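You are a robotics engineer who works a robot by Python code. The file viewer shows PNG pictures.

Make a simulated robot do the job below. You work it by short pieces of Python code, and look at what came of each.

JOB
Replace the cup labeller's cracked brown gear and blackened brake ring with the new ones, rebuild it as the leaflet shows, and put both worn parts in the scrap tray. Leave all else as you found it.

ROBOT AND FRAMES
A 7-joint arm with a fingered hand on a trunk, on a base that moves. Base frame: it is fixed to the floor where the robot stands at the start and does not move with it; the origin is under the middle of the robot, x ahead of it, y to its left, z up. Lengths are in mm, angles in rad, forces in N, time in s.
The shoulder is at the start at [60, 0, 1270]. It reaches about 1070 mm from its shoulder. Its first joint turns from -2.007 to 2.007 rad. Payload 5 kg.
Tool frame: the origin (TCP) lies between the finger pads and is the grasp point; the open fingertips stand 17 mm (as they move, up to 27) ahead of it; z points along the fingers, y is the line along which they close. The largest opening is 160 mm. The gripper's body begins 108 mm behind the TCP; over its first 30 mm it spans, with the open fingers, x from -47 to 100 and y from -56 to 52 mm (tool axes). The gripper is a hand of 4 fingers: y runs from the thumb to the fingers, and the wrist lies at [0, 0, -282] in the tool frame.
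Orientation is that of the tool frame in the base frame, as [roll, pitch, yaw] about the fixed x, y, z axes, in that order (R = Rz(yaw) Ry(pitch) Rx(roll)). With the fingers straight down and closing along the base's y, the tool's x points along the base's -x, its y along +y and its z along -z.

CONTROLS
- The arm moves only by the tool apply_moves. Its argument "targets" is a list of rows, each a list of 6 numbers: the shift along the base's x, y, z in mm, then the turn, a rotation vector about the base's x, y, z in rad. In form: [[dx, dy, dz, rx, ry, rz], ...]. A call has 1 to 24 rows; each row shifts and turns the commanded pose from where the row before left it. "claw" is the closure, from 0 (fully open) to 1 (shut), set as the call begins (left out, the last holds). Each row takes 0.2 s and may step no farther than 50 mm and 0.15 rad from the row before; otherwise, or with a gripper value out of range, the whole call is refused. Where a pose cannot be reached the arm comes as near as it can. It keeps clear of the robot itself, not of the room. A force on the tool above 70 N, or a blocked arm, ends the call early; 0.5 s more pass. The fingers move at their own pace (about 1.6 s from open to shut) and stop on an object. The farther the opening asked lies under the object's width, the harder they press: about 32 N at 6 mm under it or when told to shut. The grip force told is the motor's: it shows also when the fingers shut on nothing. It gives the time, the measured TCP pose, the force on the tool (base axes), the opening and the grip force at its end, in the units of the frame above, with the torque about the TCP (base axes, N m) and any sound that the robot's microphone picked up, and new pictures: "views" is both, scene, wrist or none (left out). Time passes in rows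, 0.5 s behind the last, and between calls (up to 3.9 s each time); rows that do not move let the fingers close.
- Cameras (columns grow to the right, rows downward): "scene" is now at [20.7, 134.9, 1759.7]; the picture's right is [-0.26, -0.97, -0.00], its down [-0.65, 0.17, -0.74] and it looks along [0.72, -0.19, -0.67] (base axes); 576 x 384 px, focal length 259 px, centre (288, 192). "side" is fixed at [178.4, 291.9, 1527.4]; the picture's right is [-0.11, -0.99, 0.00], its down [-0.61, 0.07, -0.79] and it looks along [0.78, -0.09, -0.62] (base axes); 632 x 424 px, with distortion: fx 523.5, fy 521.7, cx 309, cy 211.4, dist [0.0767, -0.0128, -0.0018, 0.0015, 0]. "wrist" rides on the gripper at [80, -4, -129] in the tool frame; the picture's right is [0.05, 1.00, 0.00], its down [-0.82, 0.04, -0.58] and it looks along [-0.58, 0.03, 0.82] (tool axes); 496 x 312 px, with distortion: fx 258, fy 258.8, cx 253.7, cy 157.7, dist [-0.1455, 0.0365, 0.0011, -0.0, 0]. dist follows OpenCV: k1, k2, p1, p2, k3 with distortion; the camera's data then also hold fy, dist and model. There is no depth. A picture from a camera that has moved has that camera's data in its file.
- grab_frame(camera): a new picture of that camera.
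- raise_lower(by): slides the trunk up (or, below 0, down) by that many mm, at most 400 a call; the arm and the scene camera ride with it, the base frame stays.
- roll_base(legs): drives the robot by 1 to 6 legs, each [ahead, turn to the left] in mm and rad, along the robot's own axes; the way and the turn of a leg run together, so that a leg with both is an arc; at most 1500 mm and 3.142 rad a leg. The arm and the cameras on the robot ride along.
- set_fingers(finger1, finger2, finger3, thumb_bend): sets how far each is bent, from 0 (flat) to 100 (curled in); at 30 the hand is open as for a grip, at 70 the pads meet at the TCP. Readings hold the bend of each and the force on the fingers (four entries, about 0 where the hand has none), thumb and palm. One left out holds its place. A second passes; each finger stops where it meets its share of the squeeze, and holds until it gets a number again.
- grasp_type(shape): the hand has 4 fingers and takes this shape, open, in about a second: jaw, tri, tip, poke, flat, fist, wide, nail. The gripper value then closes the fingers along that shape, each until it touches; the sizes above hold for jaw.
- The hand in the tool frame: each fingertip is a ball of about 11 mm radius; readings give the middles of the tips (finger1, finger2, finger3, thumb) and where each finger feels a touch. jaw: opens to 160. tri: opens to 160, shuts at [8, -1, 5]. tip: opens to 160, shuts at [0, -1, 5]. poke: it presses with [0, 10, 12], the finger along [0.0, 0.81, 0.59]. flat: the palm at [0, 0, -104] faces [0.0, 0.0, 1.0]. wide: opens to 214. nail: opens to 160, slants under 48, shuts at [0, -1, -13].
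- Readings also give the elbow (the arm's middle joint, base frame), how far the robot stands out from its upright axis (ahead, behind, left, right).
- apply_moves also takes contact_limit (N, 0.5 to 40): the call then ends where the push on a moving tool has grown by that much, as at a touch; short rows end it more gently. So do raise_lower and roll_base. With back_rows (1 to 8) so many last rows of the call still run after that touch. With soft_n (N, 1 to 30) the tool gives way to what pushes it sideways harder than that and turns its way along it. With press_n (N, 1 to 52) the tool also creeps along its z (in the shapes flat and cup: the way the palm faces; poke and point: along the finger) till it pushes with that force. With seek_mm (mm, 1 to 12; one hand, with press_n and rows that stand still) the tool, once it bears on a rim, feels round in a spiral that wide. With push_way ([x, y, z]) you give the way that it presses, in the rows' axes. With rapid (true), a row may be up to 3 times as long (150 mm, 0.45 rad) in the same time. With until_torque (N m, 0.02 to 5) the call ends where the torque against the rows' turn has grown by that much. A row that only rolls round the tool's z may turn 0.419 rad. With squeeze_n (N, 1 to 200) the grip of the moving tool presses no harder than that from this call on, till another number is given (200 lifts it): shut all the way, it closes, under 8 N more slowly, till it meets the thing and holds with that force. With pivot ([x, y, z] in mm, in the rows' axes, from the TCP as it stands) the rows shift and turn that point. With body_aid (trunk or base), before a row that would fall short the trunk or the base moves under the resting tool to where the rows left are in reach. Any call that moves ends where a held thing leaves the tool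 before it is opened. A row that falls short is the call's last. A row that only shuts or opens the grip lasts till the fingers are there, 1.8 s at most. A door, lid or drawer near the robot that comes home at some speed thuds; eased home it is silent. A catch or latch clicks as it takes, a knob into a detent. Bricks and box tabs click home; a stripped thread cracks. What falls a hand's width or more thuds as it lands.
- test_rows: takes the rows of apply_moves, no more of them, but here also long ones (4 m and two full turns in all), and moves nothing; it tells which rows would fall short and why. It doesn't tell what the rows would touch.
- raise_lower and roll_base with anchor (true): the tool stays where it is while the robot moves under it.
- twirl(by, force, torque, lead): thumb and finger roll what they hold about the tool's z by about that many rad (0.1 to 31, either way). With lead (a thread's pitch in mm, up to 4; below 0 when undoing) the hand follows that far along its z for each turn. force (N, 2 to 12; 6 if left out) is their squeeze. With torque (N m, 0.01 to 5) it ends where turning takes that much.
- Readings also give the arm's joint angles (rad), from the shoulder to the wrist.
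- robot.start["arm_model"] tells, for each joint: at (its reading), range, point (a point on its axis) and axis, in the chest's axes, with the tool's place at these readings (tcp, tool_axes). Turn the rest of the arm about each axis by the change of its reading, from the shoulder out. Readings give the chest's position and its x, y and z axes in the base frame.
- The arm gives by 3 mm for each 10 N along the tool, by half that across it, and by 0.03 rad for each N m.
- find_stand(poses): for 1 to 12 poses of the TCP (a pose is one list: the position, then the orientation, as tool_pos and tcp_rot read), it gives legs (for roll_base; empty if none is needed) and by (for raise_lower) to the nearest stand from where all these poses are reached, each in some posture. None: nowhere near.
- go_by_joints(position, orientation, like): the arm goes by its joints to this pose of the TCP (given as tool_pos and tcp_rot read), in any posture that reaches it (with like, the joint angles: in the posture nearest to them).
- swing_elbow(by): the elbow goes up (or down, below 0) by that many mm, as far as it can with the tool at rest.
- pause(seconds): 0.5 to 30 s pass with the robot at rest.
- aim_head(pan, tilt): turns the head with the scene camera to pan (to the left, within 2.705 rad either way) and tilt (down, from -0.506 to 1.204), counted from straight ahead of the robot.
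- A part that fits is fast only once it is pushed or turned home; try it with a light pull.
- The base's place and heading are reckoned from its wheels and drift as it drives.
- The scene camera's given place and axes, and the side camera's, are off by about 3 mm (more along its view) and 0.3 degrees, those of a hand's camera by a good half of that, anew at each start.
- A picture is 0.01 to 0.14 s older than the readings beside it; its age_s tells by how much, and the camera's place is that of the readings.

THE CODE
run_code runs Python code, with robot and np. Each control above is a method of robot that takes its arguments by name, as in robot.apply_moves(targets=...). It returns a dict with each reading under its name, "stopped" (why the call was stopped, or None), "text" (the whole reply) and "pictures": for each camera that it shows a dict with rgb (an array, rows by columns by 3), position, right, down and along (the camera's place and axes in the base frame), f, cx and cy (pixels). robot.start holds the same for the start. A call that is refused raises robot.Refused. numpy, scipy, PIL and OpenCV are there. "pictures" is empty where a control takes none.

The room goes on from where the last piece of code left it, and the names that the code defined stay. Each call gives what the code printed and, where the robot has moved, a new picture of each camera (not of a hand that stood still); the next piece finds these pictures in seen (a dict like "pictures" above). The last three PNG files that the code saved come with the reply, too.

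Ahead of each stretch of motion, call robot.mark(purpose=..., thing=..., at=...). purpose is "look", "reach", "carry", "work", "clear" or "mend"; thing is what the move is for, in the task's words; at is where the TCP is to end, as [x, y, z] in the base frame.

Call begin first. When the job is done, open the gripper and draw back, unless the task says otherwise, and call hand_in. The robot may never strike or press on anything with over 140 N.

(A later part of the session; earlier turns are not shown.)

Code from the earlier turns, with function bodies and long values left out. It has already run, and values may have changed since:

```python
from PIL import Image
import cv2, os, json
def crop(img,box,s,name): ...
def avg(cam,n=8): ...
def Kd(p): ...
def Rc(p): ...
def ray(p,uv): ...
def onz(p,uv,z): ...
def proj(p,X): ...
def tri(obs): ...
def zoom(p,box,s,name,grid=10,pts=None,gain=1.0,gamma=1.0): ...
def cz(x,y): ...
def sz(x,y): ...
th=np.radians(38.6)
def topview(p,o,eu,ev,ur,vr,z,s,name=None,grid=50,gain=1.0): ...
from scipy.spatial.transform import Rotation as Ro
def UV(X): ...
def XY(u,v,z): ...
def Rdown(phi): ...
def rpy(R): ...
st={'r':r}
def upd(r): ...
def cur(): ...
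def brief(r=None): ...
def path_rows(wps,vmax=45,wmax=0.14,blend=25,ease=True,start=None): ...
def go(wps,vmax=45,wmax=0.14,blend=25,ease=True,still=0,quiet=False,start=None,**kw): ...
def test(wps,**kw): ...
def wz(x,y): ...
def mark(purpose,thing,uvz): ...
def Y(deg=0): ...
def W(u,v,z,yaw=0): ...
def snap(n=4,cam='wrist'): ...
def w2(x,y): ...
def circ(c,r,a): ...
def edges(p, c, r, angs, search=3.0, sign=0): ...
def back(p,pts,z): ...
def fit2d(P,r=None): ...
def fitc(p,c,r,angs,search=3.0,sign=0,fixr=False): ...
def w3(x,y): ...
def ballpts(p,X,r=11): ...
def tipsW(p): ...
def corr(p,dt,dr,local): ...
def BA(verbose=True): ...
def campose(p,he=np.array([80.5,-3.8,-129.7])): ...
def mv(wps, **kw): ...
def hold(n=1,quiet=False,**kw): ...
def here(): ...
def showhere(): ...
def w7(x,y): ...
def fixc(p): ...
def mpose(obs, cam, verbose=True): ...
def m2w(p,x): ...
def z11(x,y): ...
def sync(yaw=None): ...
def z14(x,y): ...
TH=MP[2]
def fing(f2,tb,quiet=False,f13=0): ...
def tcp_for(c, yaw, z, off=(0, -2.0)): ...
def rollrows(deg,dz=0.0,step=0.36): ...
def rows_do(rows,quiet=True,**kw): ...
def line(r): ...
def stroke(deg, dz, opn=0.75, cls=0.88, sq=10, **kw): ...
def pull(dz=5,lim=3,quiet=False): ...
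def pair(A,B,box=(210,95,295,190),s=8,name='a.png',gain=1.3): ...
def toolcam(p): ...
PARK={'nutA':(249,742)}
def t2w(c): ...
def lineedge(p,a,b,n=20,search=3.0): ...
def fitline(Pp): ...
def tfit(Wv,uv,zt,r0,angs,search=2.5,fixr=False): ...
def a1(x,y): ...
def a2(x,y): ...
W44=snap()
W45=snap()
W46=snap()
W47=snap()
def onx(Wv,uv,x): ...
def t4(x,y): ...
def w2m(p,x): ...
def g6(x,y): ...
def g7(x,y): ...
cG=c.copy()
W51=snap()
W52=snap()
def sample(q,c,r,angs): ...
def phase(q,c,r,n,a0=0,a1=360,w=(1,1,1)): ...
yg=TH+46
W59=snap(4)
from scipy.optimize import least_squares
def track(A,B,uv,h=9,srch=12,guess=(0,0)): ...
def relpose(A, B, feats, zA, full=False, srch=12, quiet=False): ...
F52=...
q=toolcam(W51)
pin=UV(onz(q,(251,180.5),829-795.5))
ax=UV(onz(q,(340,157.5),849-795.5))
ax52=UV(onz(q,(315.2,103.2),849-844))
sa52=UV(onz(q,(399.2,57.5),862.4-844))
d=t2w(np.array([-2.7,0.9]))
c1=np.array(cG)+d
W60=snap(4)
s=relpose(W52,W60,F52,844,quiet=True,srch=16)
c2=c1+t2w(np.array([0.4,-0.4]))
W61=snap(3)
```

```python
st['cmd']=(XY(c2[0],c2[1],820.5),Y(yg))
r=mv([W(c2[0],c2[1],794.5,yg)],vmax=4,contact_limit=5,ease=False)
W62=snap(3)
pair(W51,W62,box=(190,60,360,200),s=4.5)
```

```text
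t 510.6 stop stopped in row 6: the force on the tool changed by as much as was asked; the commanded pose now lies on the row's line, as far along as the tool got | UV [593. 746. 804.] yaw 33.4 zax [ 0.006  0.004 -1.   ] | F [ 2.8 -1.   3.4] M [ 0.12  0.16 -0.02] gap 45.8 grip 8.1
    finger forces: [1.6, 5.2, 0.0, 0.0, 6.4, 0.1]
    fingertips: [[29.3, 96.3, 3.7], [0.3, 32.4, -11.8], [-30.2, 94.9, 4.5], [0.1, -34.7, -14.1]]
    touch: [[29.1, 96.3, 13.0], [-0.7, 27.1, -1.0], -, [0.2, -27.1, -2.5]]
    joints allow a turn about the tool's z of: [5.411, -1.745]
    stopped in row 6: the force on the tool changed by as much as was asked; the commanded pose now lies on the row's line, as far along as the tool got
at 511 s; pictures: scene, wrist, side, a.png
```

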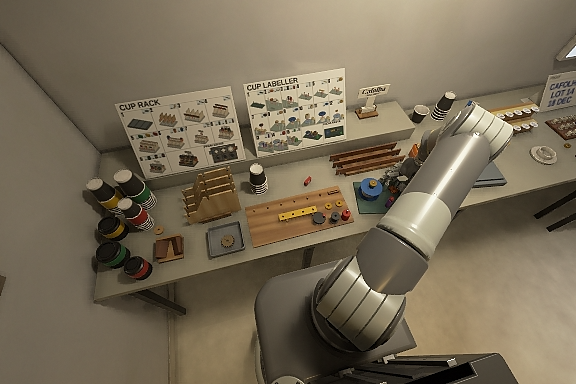

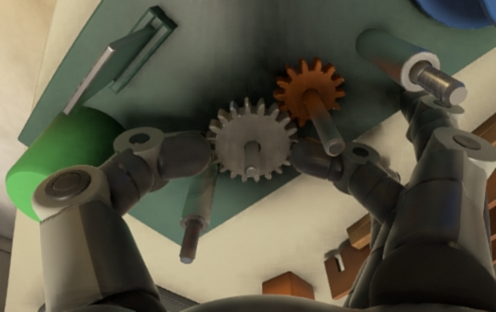

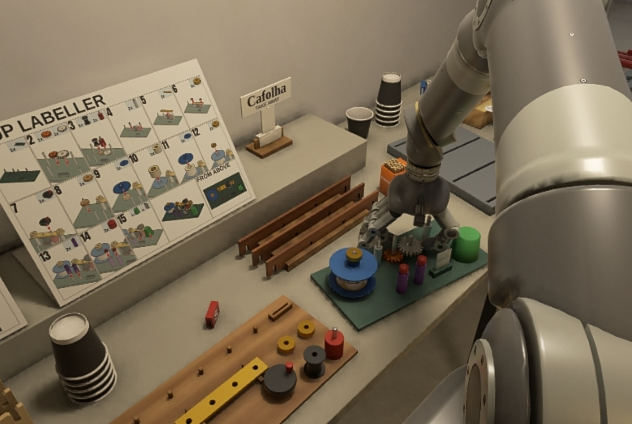

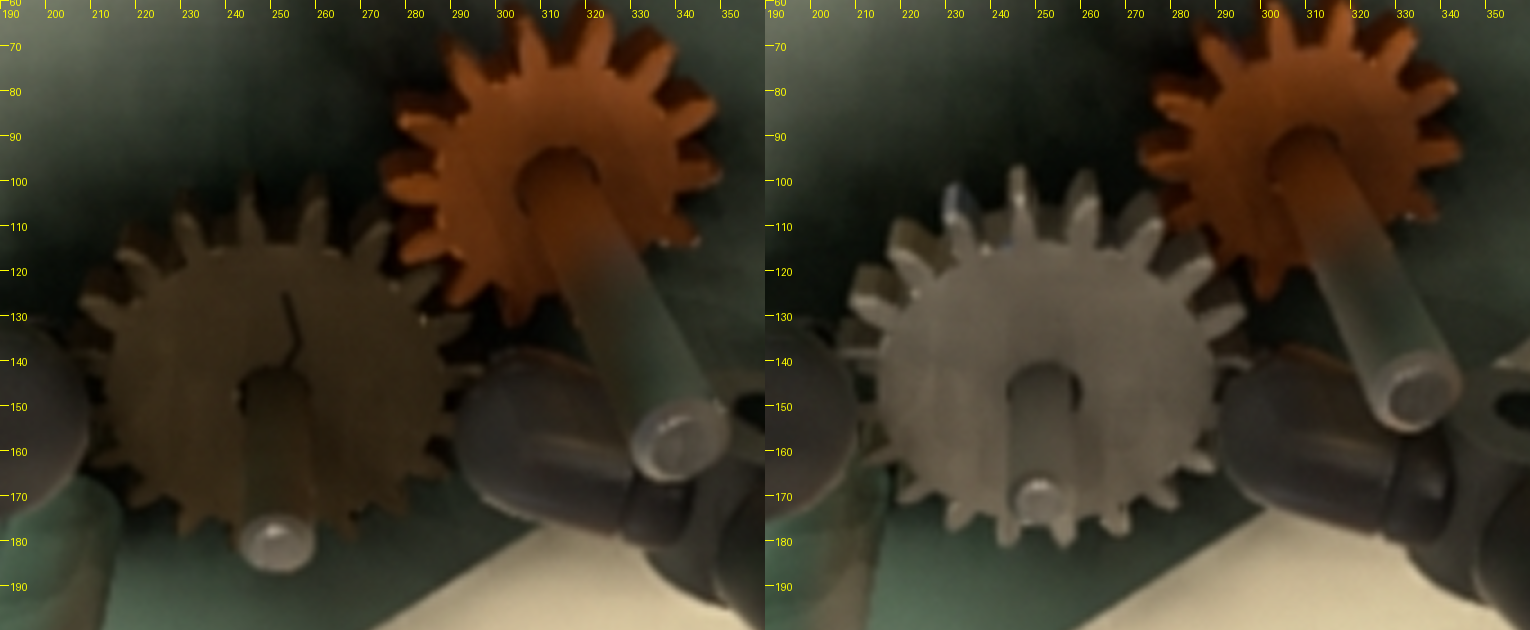

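```python
r=upd(robot.set_fingers(finger1=0,finger3=0));brief(r)
st['cmd']=(XY(c2[0],c2[1],804),Y(yg))
r=mv([W(c2[0],c2[1],793.5,yg)],vmax=2.5,contact_limit=4,ease=False)
W63=snap(3)
pair(W51,W63,box=(190,60,360,200),s=4.5)
```

```text
t 511.6 stop None | UV [592.8 745.6 803.8] yaw 33.4 zax [ 0.007  0.    -1.   ] | F [2.7 1.  0. ] M [ 0.04 -0.01 -0.04] gap 133.1 grip 6.4
    mean force: [2.31, -1.9, 0.56]
    finger forces: [0.1, 6.5, 0.1, 0.1, 6.8, 0.0]
    fingertips: [[30.6, 108.9, -2.6], [0.2, 31.9, -12.0], [-30.0, 108.6, -3.0], [0.1, -34.7, -14.1]]
    touch: [-, [0.3, 27.0, -2.0], -, [0.1, -27.2, -1.5]]
t 513.4 stop stopped in row 5: the force on the tool changed by as much as was asked; the commanded pose now lies on the row's line, as far along as the tool got | UV [591.8 746.1 796. ] yaw 33.4 zax [ 0.007  0.001 -1.   ] | F [-1.2 -0.6  1.6] M [0.07 0.04 0.01] gap 135.3 grip 6.9
    finger forces: [0.1, 7.4, 0.0, 0.0, 6.3, 0.1]
    fingertips: [[30.7, 110.4, -4.0], [0.2, 31.9, -12.0], [-29.9, 109.8, -3.9], [-0.5, -35.6, -14.5]]
    touch: [-, [0.3, 26.1, -2.9], -, [-0.4, -27.4, -1.9]]
    joints allow a turn about the tool's z of: [5.411, -1.745]
    stopped in row 5: the force on the tool changed by as much as was asked; the commanded pose now lies on the row's line, as far along as the tool got
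at 513 s; pictures: scene, wrist, side, a.png
```

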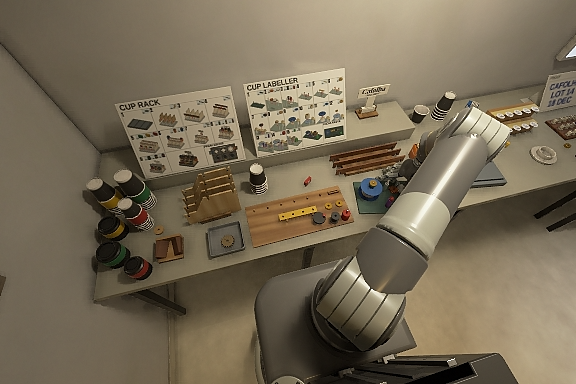

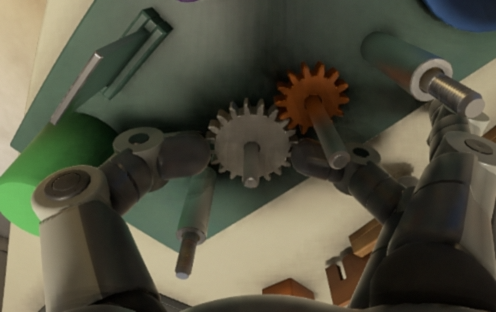

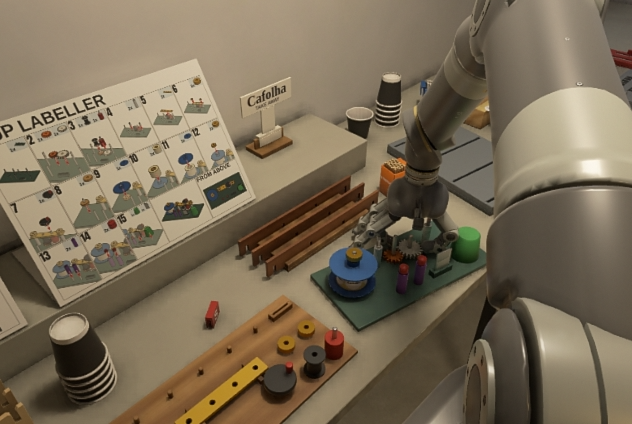

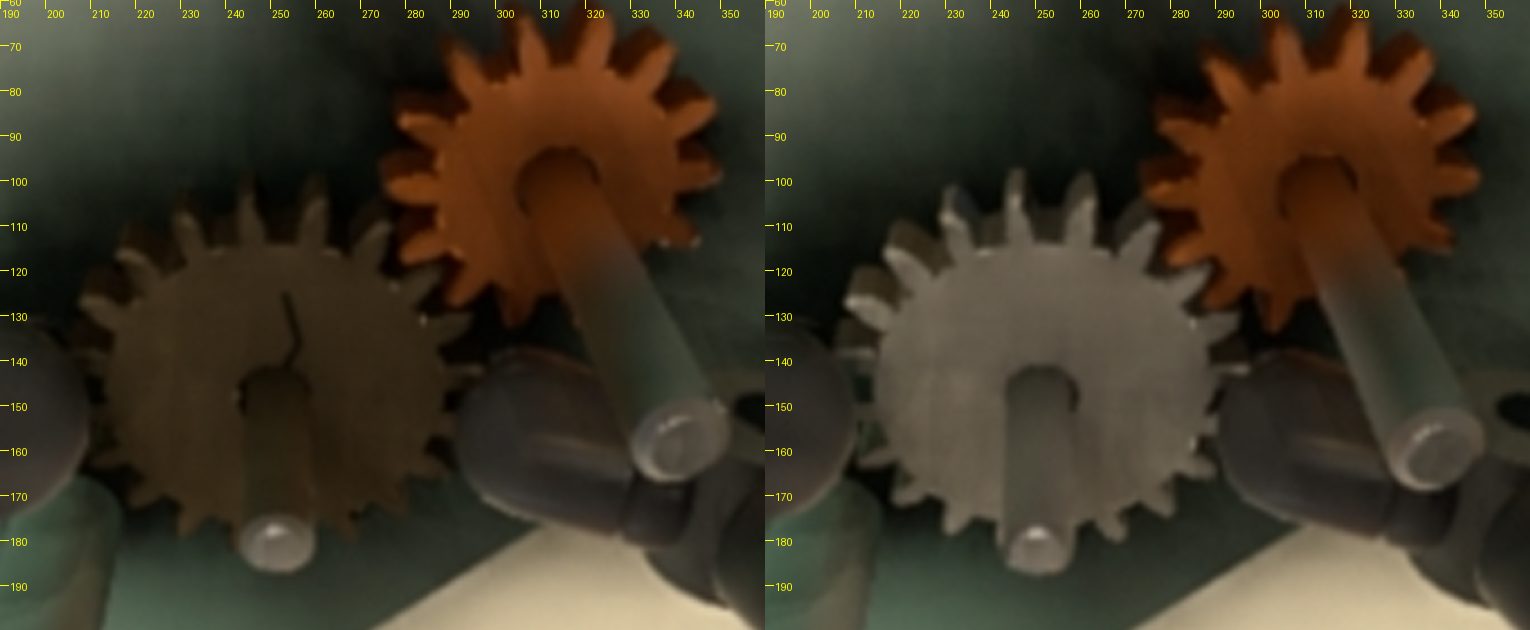

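```python
st['cmd']=(XY(c2[0],c2[1],796),Y(yg))
mark('clear','new gear',(c2[0],c2[1],900))
r=hold(2,claw=0.665)
W64=snap(2)
ims=[zoom(w,(150,40,370,240),3.5,None,grid=20,gain=1.4) for w in (W44,W45,W46,W47)]
im=Image.new('RGB',(ims[0].width*2,ims[0].height*2))
for i,a in enumerate(ims): im.paste(a,((i%2)*a.width,(i//2)*a.height))
im.save('a.png')
for n in range(37,50):
    w=globals()['W%d'%n]
    p,R=campose(w);print(n,UV(p).round(1),round(float(np.degrees(np.arctan2(R[1,1],R[0,1])-th)),1),w['tips'][[1,3]].tolist() if 'tips' in w else None)
print(PARK)
```

```text
t 514.9 stop None | UV [591.9 746.  795.5] yaw 33.4 zax [ 0.006 -0.    -1.   ] | F [-0.8  0.6  0.4] M [-0.01  0.02 -0.01] gap 50.6 grip 0.0
    mean force: [-0.11, -0.04, 1.51]
    finger forces: [0.2, 0.1, 0.0, 0.0, 0.1, 0.1]
    fingertips: [[30.0, 110.6, -4.8], [-0.2, 36.2, -9.8], [-29.9, 109.8, -3.9], [-0.9, -38.6, -11.4]]
    joints allow a turn about the tool's z of: [5.411, -1.745]
37 [546.6 756.1 894.7] -12.6 [[0.1, 30.9, -11.9], [-0.9, -33.5, -13.8]]
38 [593.4 743.8 874.6] -12.7 [[-0.3, 33.2, -12.0], [0.8, -34.6, -14.0]]
39 [592.5 747.2 815.8] -12.7 [[0.0, 23.1, -11.6], [0.3, -26.3, -13.8]]
40 [591.8 746.5 860. ] -12.7 [[0.0, 23.1, -11.6], [0.3, -26.3, -13.8]]
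41 [297.9 684.2 804. ] -0.1 [[0.0, 23.1, -11.6], [0.3, -26.3, -13.8]]
42 [298.  684.4 804. ] -0.1 [[-0.2, 33.4, -10.8], [0.4, -34.9, -14.0]]
43 [551.1 756.1 869.6] -12.9 [[-0.2, 33.4, -10.8], [0.4, -34.9, -14.0]]
44 [550.3 756.8 835.5] 5.1 [[-0.3, 21.1, -12.6], [-0.4, -26.5, -14.7]]
45 [551.2 755.5 877. ] 5.1 [[0.1, 21.8, -11.4], [0.3, -27.1, -15.3]]
46 [254.5 684.9 822.3] 0.2 [[0.1, 21.8, -11.4], [0.3, -27.1, -15.3]]
47 [252.3 683.9 822.8] 0.2 [[0.0, 32.3, -11.8], [0.3, -35.0, -14.2]]
48 [591.4 745.4 863.4] -3.9 [[0.1, 37.9, -8.1], [0.3, -39.4, -12.1]]
49 [591.9 746.7 807.2] 33.1 [[0.0, 38.5, -7.9], [-0.2, -39.4, -10.3]]
{'nutA': (249, 742), 'nutB': (296, 747), 'bridge': (116.3, 744.2, 798.8, 0.55), 'red': (298, 684.3, 803.5, 0), 'black': (254, 685, 823, 0.2)}
at 515 s; pictures: scene, wrist, side, a.png
```

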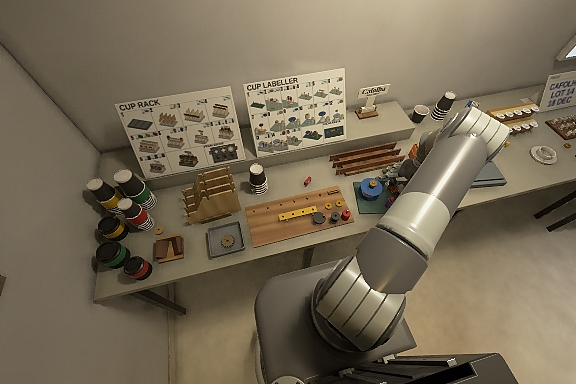

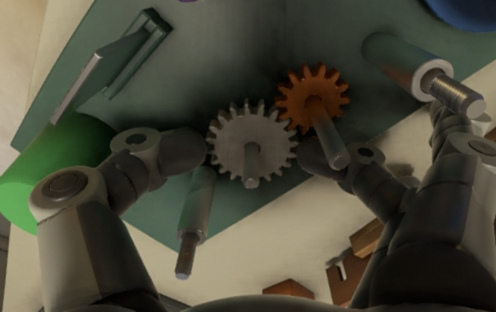

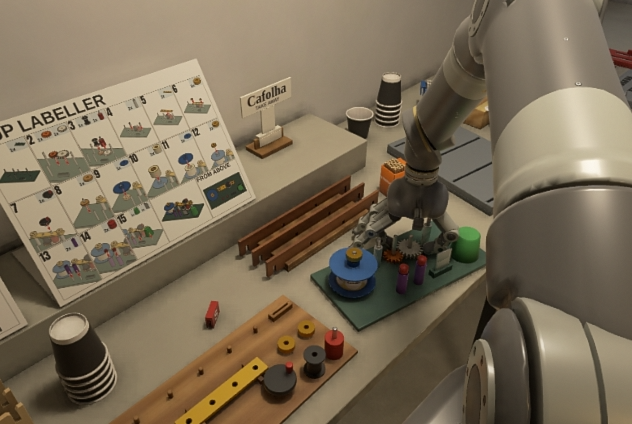

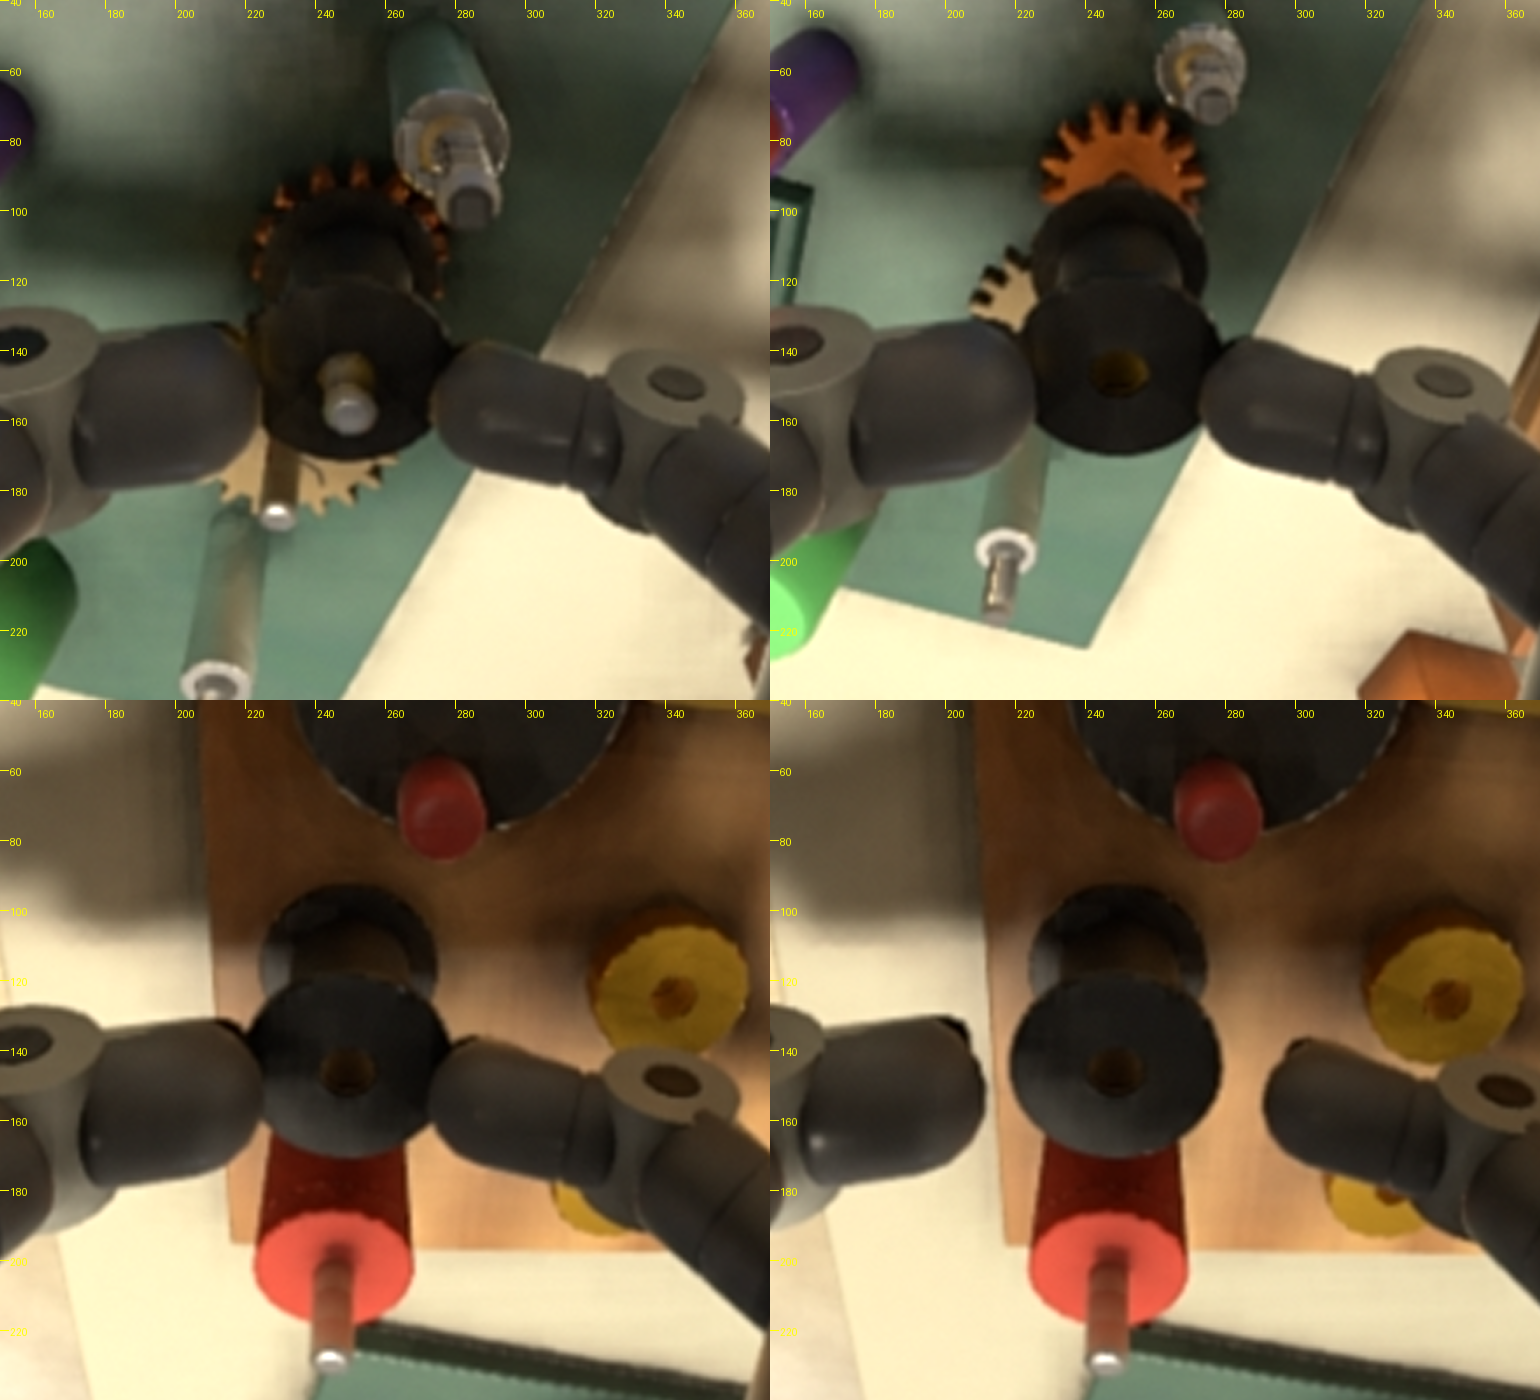

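```python
mark('reach','black roller',(254,685,823))
r=mv([W(c2[0],c2[1],905,yg),W(400,715,915,10),W(254,685,890,0.2),W(254,685,836,0.2)],vmax=42,blend=30)
showhere()
W65=snap(3)
def tmeas(Wv,uv,zt,r0,angs,search=2.5):
    c,r_,res=tfit(Wv,uv,zt,r0,angs,search);print('c',UV(c).round(2) if False else np.round(c,2),'r',round(r_,2),'res',np.round(res,2));return c
pair(W47,W65,box=(190,60,360,240),s=4.5)
```

```text
t 518.0 stop None | UV [253.6 684.9 835.7] yaw 0.2 zax [ 0.001 -0.002 -1.   ] | F [-0.   0.1  0.5] M [-0.01 -0.01  0.01] gap 53.3 grip 0.0
    finger forces: [0.0, 0.0, 0.1, 0.0, 0.1, 0.1]
    fingertips: [[29.7, 123.8, -14.7], [-0.2, 36.9, -7.6], [-30.2, 124.7, -14.6], [-0.3, -38.3, -9.7]]
    joints allow a turn about the tool's z of: [4.887, -3.491]
true UV [253.82 685.52 835.26] yaw 0.19 zax [ 9.0e-04 -1.6e-03 -1.0e+00]
at 518 s; pictures: scene, wrist, side, a.png
```

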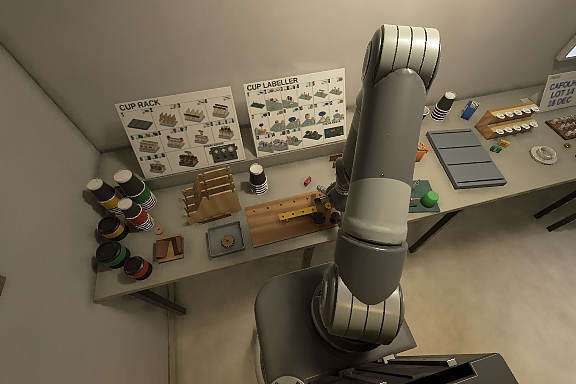

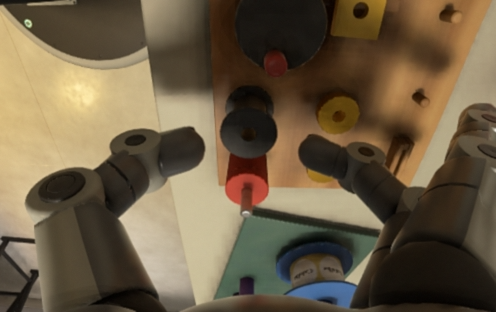

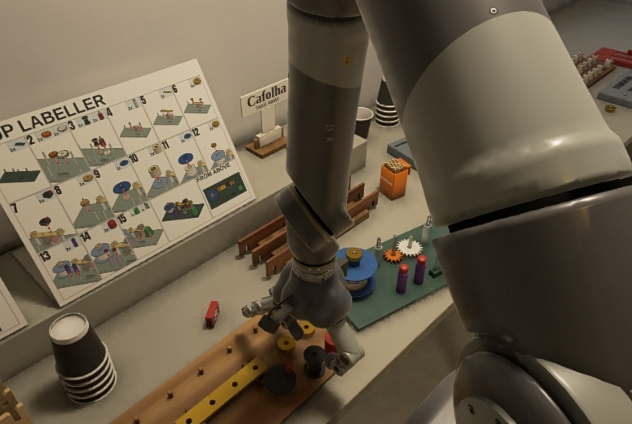

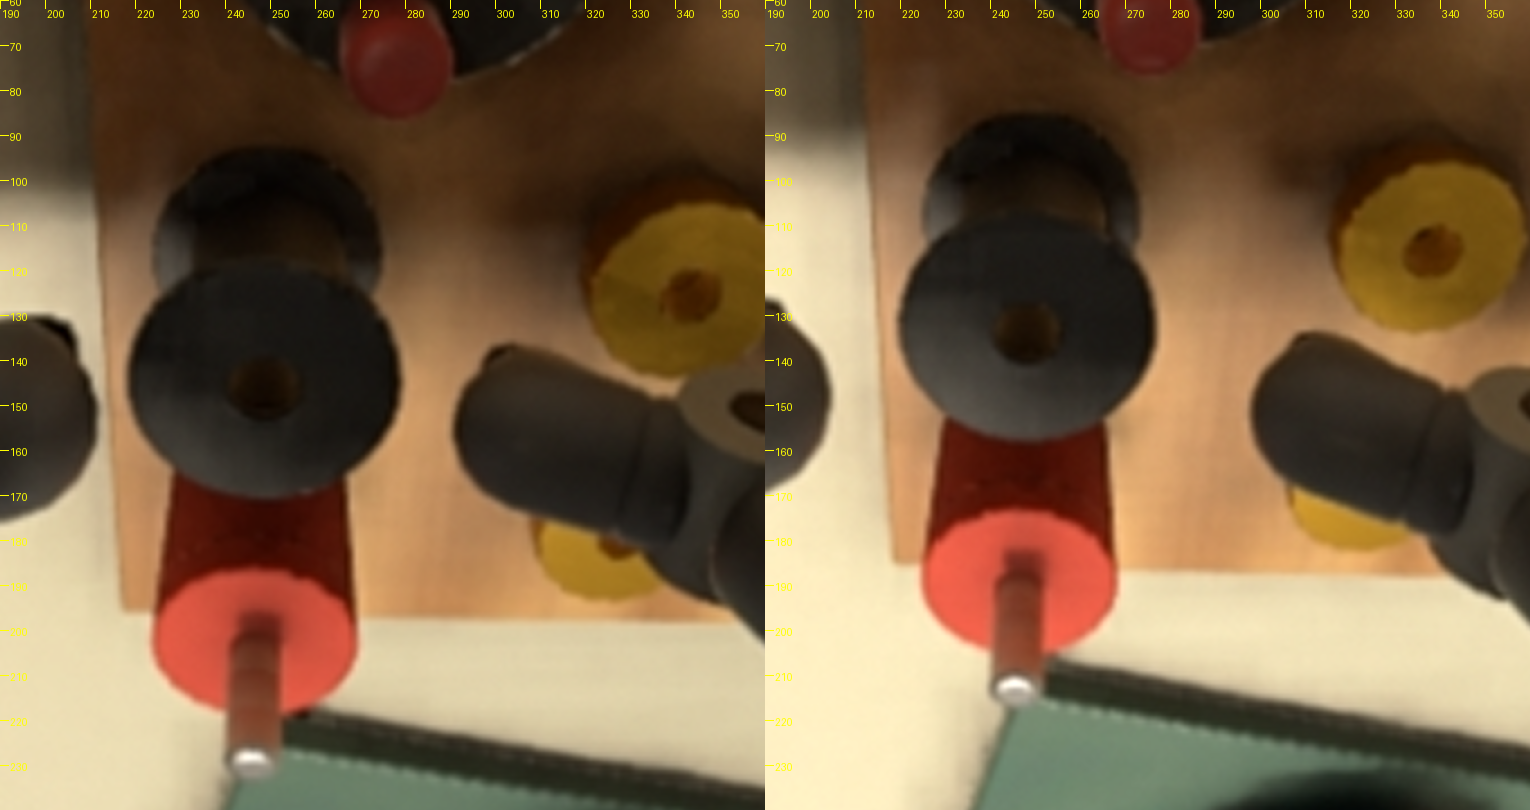

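```python
A=np.r_[np.arange(-80,81,6),np.arange(100,261,6)]
for w,uv,zt in ((W47,(248.5,146),3.5),(W65,(248,134),3.5-13)):
    c,r_,res=tfit(w,uv,zt,17.5,np.arange(-100,101,5));print(np.round(c,2),round(r_,2),np.round(np.abs(res).max(),2))
for w,uv,zt in ((W44,(248.5,146),3.5),(W45,(249,146),3.5),(W46,(249,146),3.5)):
    c,r_,res=tfit(w,uv,zt,17.5,np.r_[np.arange(-45,46,5),np.arange(135,160,4),np.arange(200,226,4)]);print(np.round(c,2),round(r_,2),np.round(np.abs(res).max(),2))
```

```text
[ 1.42 -3.33  3.5 ] 17.43 0.13
[ 0.75 -3.82 -9.5 ] 17.6 0.13
[ 1.59 -3.03  3.5 ] 17.87 0.1
[ 0.69 -2.84  3.5 ] 17.56 0.07
[ 0.67 -2.97  3.5 ] 18.16 0.09
at 518 s; pictures: none, as the robot has not moved
```

```python
b=np.array([254,685])+t2w(np.array([-0.4,-0.9]))
r=mv([W(b[0],b[1],823,0.2)],vmax=7,quiet=True)
r=hold(3,claw=0.87,squeeze_n=10)
W66=snap(2)
mark('carry','black roller',(550.7,756.2,834))
r=mv([W(b[0],b[1],840,0.2)],vmax=6)
W67=snap(3)
for w in (W66,W67):
    c,r_,res=tfit(w,(249,146),3.5,17.5,np.r_[np.arange(-45,46,5),np.arange(135,160,4),np.arange(200,226,4)]);print(np.round(c,2),round(r_,2),np.round(np.abs(res).max(),2))
pair(W45,W67,box=(200,70,300,190),s=7,gain=1.6)
```

```text
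t 520.7 stop None | UV [252.2 684.8 823. ] yaw 0.2 zax [ 0.001 -0.002 -1.   ] | F [1.3 0.  0.8] M [-0.    0.01  0.01] gap 26.5 grip 10.1
    mean force: [-0.46, -0.07, 0.85]
    finger forces: [0.0, 8.5, 0.0, 0.0, 8.7, 0.0]
    fingertips: [[30.0, 105.0, 0.3], [0.2, 23.4, -11.8], [-30.1, 105.4, -1.3], [-0.2, -26.6, -13.1]]
    touch: [-, [0.3, 16.7, -3.1], -, [2.0, -17.9, -1.6]]
    joints allow a turn about the tool's z of: [4.887, -3.665]
t 521.9 stop None | UV [252.9 684.7 839.6] yaw 0.2 zax [ 0.001 -0.002 -1.   ] | F [ 1.  -0.5  0. ] M [-0.03  0.02  0.01] gap 26.3 grip 10.4
    finger forces: [0.0, 8.3, 0.0, 0.0, 8.2, 0.0]
    fingertips: [[29.8, 94.1, 3.9], [0.2, 23.4, -11.8], [-29.7, 93.7, 4.8], [-0.2, -26.6, -13.1]]
    touch: [-, [2.0, 16.4, -3.6], -, [1.2, -17.1, -1.8]]
    joints allow a turn about the tool's z of: [4.887, -3.491]
[-0.44 -1.79  3.5 ] 17.94 0.14
[-0.36 -1.93  3.5 ] 17.94 0.2
at 522 s; pictures: scene, wrist, side, a.png
```

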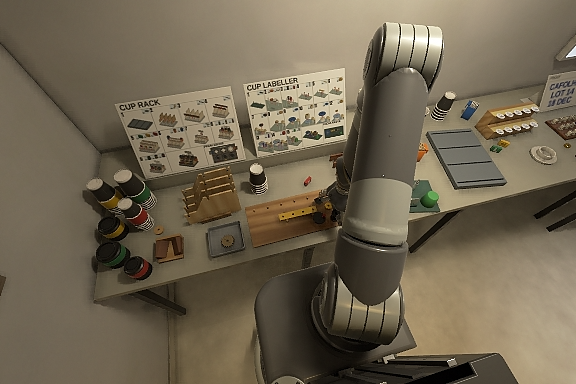

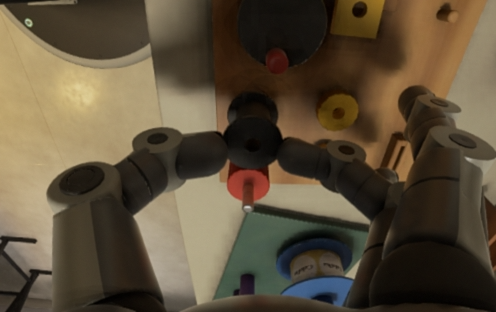

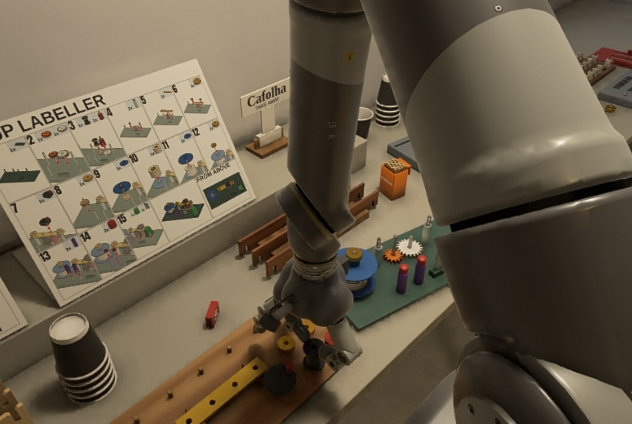

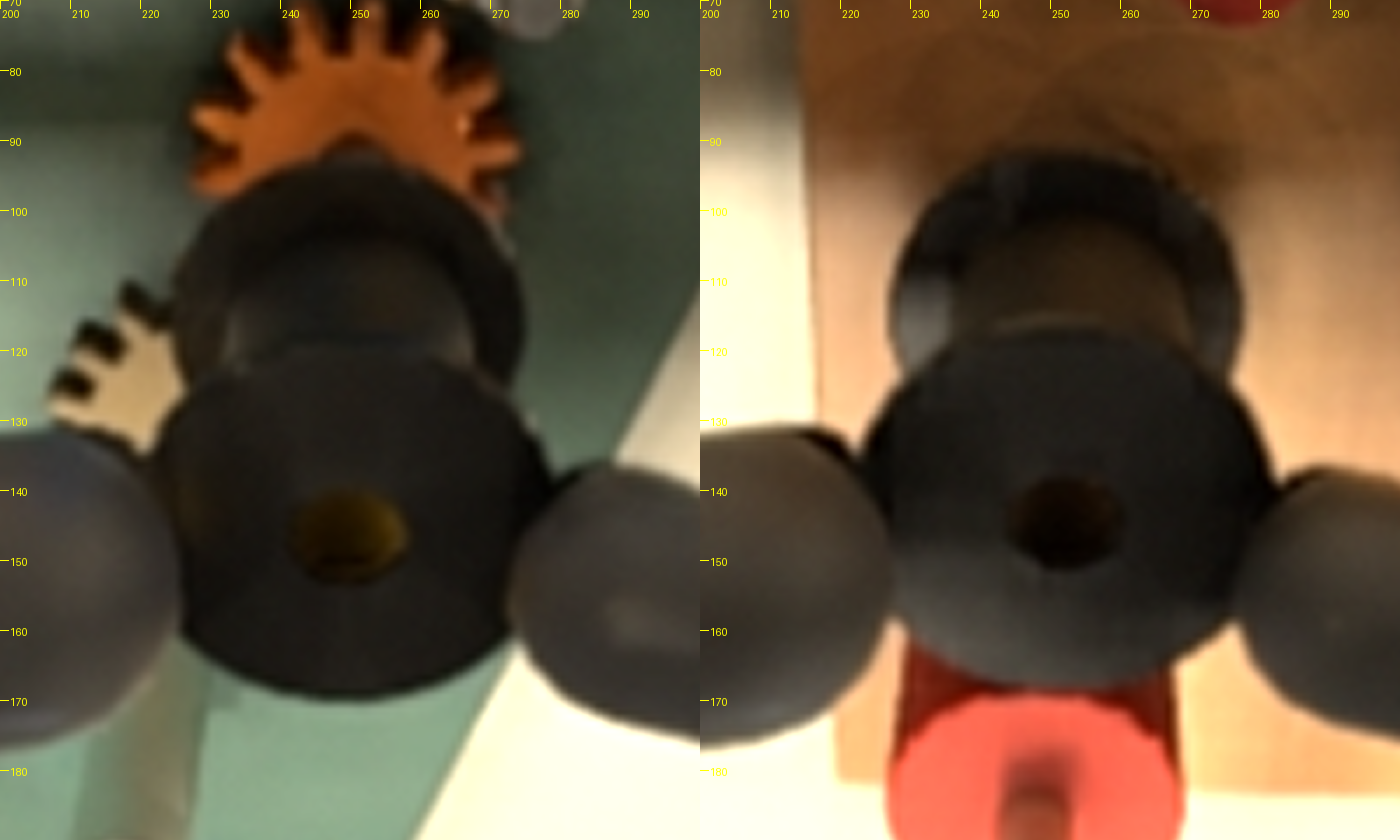

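```python
yb=TH+18
cb=np.array([550.7,756.2])+np.array([1.1,-0.8])
r=mv([W(b[0]+5,b[1]+2,922,0.2),W(cb[0],cb[1],922,yb),W(cb[0],cb[1],890,yb)],vmax=36,blend=25)
showhere()
W68=snap(4)
a=zoom(W45,(0,0,496,312),1.6,None,grid=50,gain=1.3);b_=zoom(W68,(0,0,496,312),1.6,None,grid=50,gain=1.3)
im=Image.new('RGB',(a.width*2,a.height));im.paste(a,(0,0));im.paste(b_,(a.width,0));im.save('b.png')
pair(W45,W68,box=(180,30,310,240),s=5.5,gain=1.5)
```

```text
t 525.0 stop None | UV [551.7 756.3 891.2] yaw 5.3 zax [ 0.  0. -1.] | F [0.7 0.2 0.2] M [-0.    0.01 -0.04] gap 25.6 grip 9.8
    finger forces: [0.0, 7.7, 0.0, 0.0, 7.3, 0.1]
    fingertips: [[30.4, 93.3, 3.6], [-0.4, 24.9, -11.5], [-29.7, 93.7, 4.8], [0.0, -25.5, -13.9]]
    touch: [-, [0.4, 17.7, -1.3], -, [1.3, -17.1, -2.0]]
    joints allow a turn about the tool's z of: [5.061, -2.269]
true UV [551.7  754.78 890.2 ] yaw 5.29 zax [ 1.2e-03  3.0e-04 -1.0e+00]
at 525 s; pictures: scene, wrist, side, b.png, a.png
```

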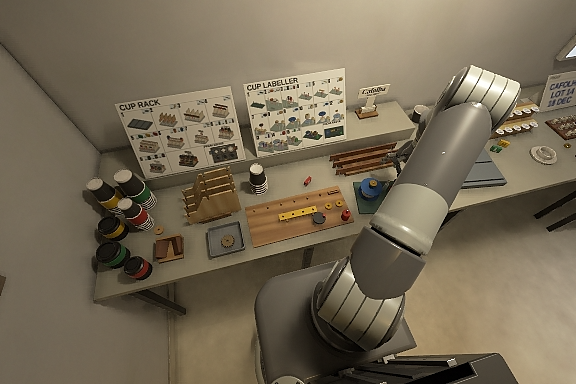

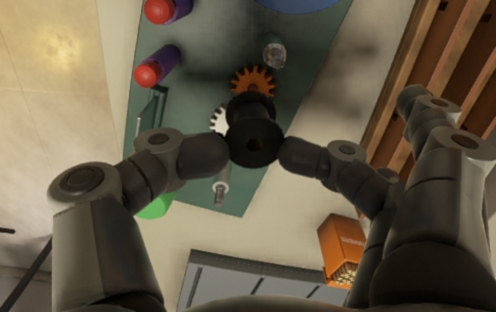

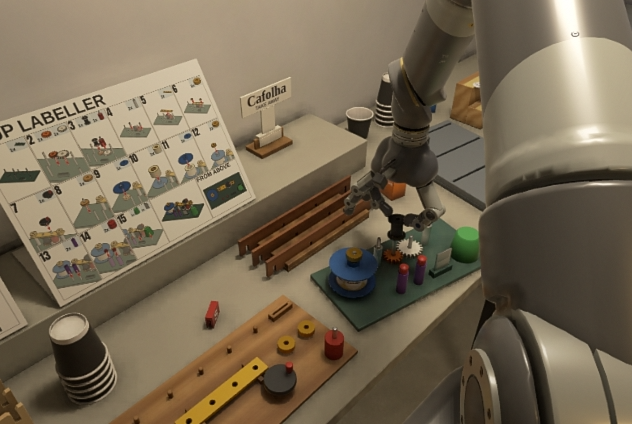

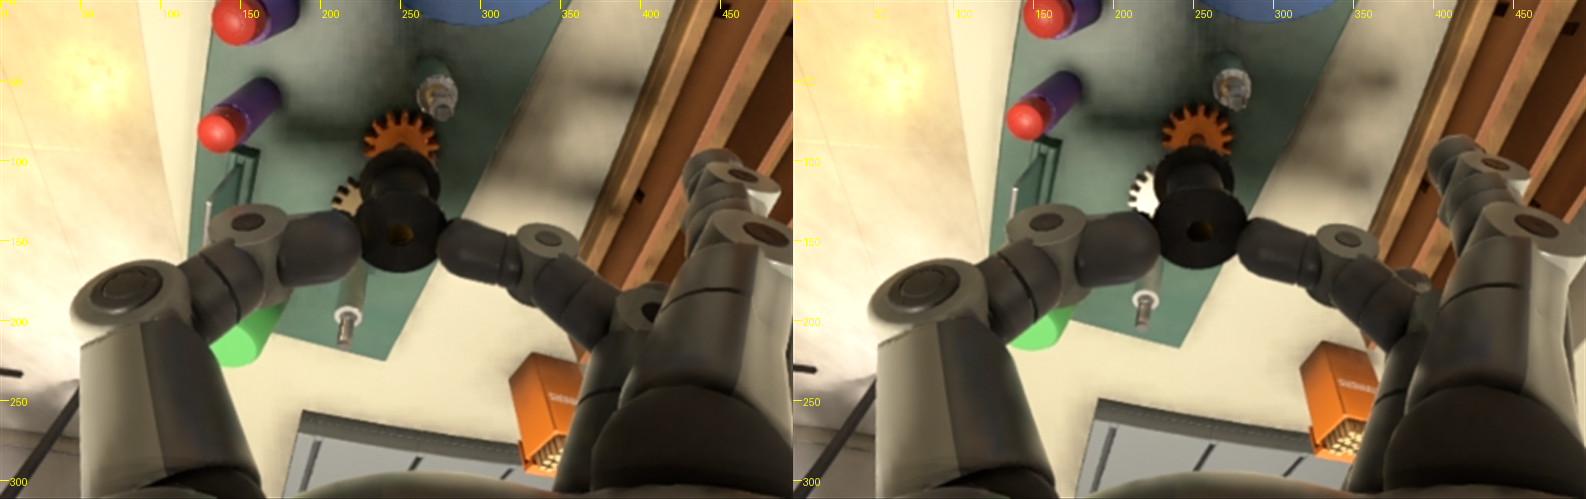

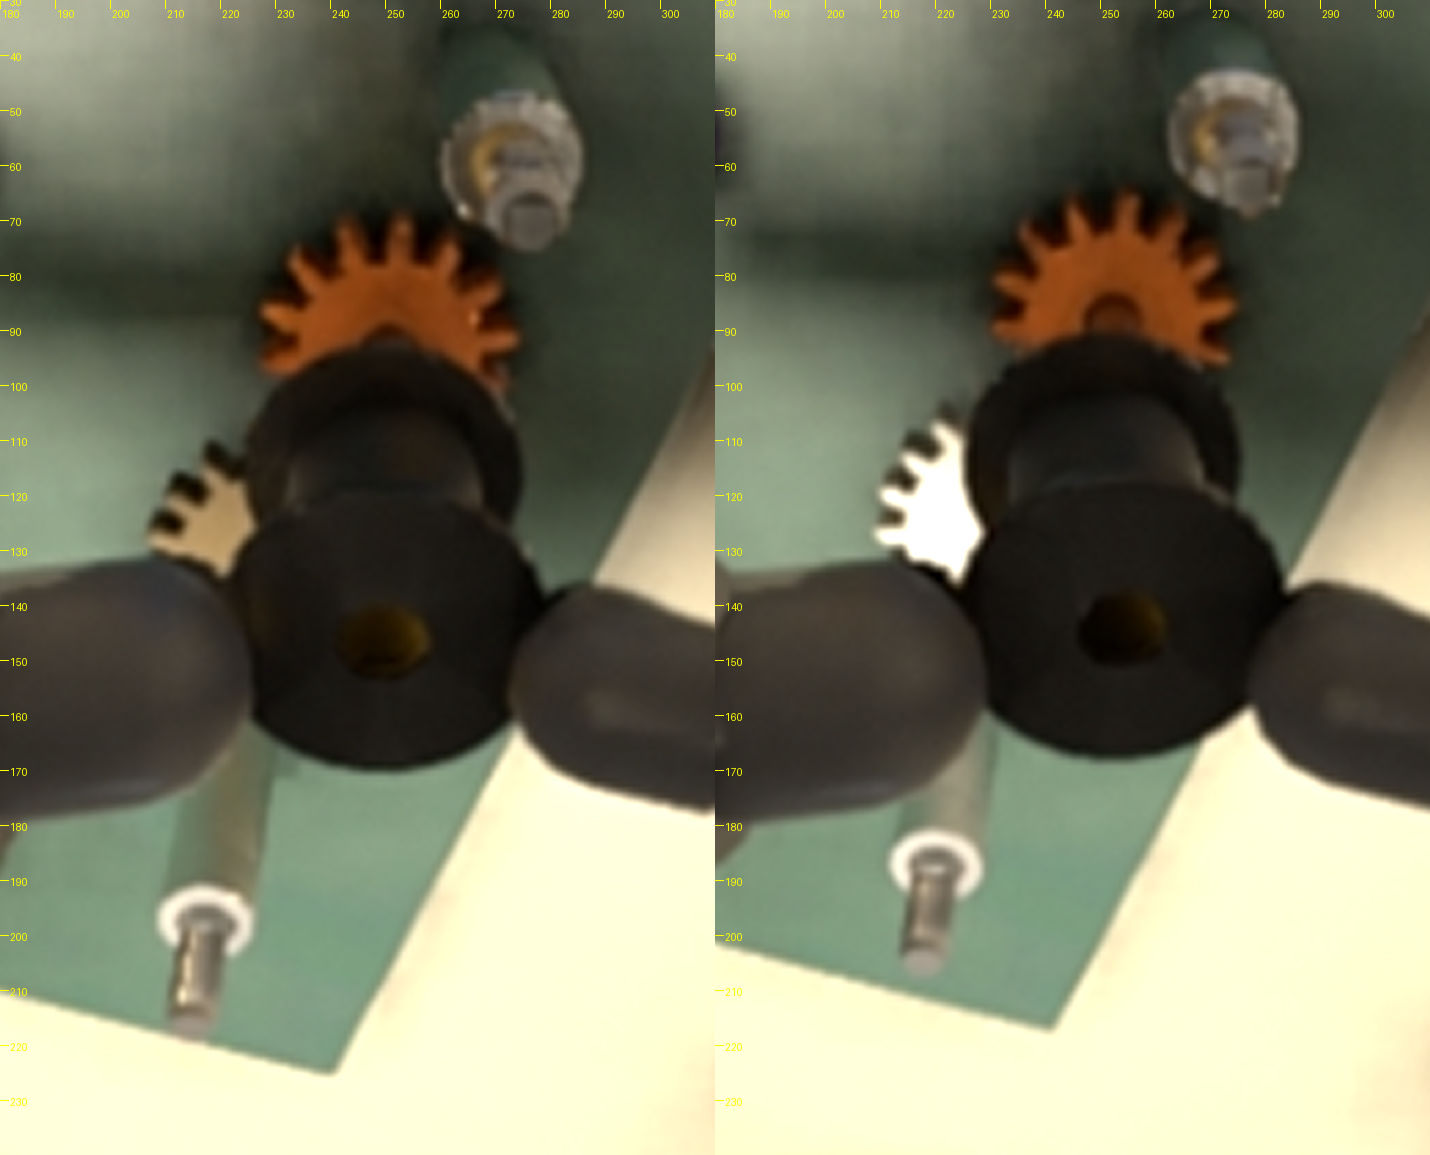

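```python
F45=[(273,61,845,14),(250,82,799.5,12),(216,198,841,10),(240,224,792,9),(136,82,854,16),(148,14,854,13),(160,93,797,7)]
s=relpose(W45,W68,F45,877,srch=14)
s=relpose(W45,W68,F45,877,srch=14,full=True,quiet=True)
for w in (W44,W45,W67,W68):
    c,r_,res=tfit(w,(249.5,115),-34,17.5,np.r_[np.arange(95,266,5)],search=3)
    c2_,r2,res2=tfit(w,(251,145),3.5,17.5,np.r_[np.arange(-45,46,5),np.arange(135,160,4),np.arange(200,226,4)],search=3)
    print('bottom',np.round(c,2),round(r_,2),np.round(np.abs(res).max(),2),'top',np.round(c2_,2),round(r2,2),np.round(np.abs(res2).max(),2))
```

```text
(273, 61) -> [273.9   55.92] 0.84
   (250, 82) -> [251.95  76.83] 0.93
   (216, 198) -> [218.84 187.69] 0.9
   (240, 224) -> [240.92 215.86] 1.0
   (136, 82) -> [143.57  75.02] 0.96
   (148, 14) -> [158.1   9.6] 0.94
   (160, 93) -> [165.66  87.02] 0.99
scene shift (tool UV) [ -0.71   1.26 -12.18] rot mrad [-3.8] res 1.18
scene shift (tool UV) [ -0.58   1.21 -11.76] rot mrad [-4.6  4.9  0.6] res 1.04
bottom [  0.82  -3.56 -34.  ] 17.98 0.28 top [ 1.23 -2.76  3.5 ] 18.16 0.19
bottom [  0.24  -3.42 -34.  ] 17.68 0.13 top [ 0.69 -2.84  3.5 ] 17.56 0.06
bottom [ -0.59  -1.49 -34.  ] 17.71 0.19 top [-0.64 -1.56  3.5 ] 18.15 0.26
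bottom [ -1.43  -2.75 -34.  ] 17.41 0.12 top [-1.15 -0.72  3.5 ] 17.53 0.14
at 525 s; pictures: none, as the robot has not moved
```

```python
e1=cb+t2w(np.array([1.0,0.55]));e2=cb+t2w(np.array([1.2,-0.7]))
r=mv([W(e1[0],e1[1],887.5,yb),W(e1[0],e1[1],879,yb),W(e2[0],e2[1],862,yb),W(e2[0],e2[1],832,yb)],vmax=4,contact_limit=4,ease=False,blend=1)
W69=snap(3)
pair(W44,W69,box=(180,50,310,220),s=5.5,gain=1.5)
```

```text
t 525.9 stop stopped in row 2: the force on the tool changed by as much as was asked; the commanded pose now lies on the row's line, as far along as the tool got | UV [552. 755. 889.] yaw 5.3 zax [ 0.002  0.002 -1.   ] | F [ 0.2 -0.8 -0.4] M [-0.03 -0.    0.  ] gap 25.6 grip 10.4
    finger forces: [0.0, 8.6, 0.1, 0.0, 8.2, 0.0]
    fingertips: [[30.4, 93.3, 3.6], [-0.4, 24.9, -11.5], [-29.7, 93.7, 4.8], [0.0, -25.5, -13.9]]
    touch: [-, [1.1, 17.9, -0.8], -, [-0.1, -17.1, -1.7]]
    joints allow a turn about the tool's z of: [5.061, -2.269]
    stopped in row 2: the force on the tool changed by as much as was asked; the commanded pose now lies on the row's line, as far along as the tool got
at 526 s; pictures: scene, wrist, side, a.png
```

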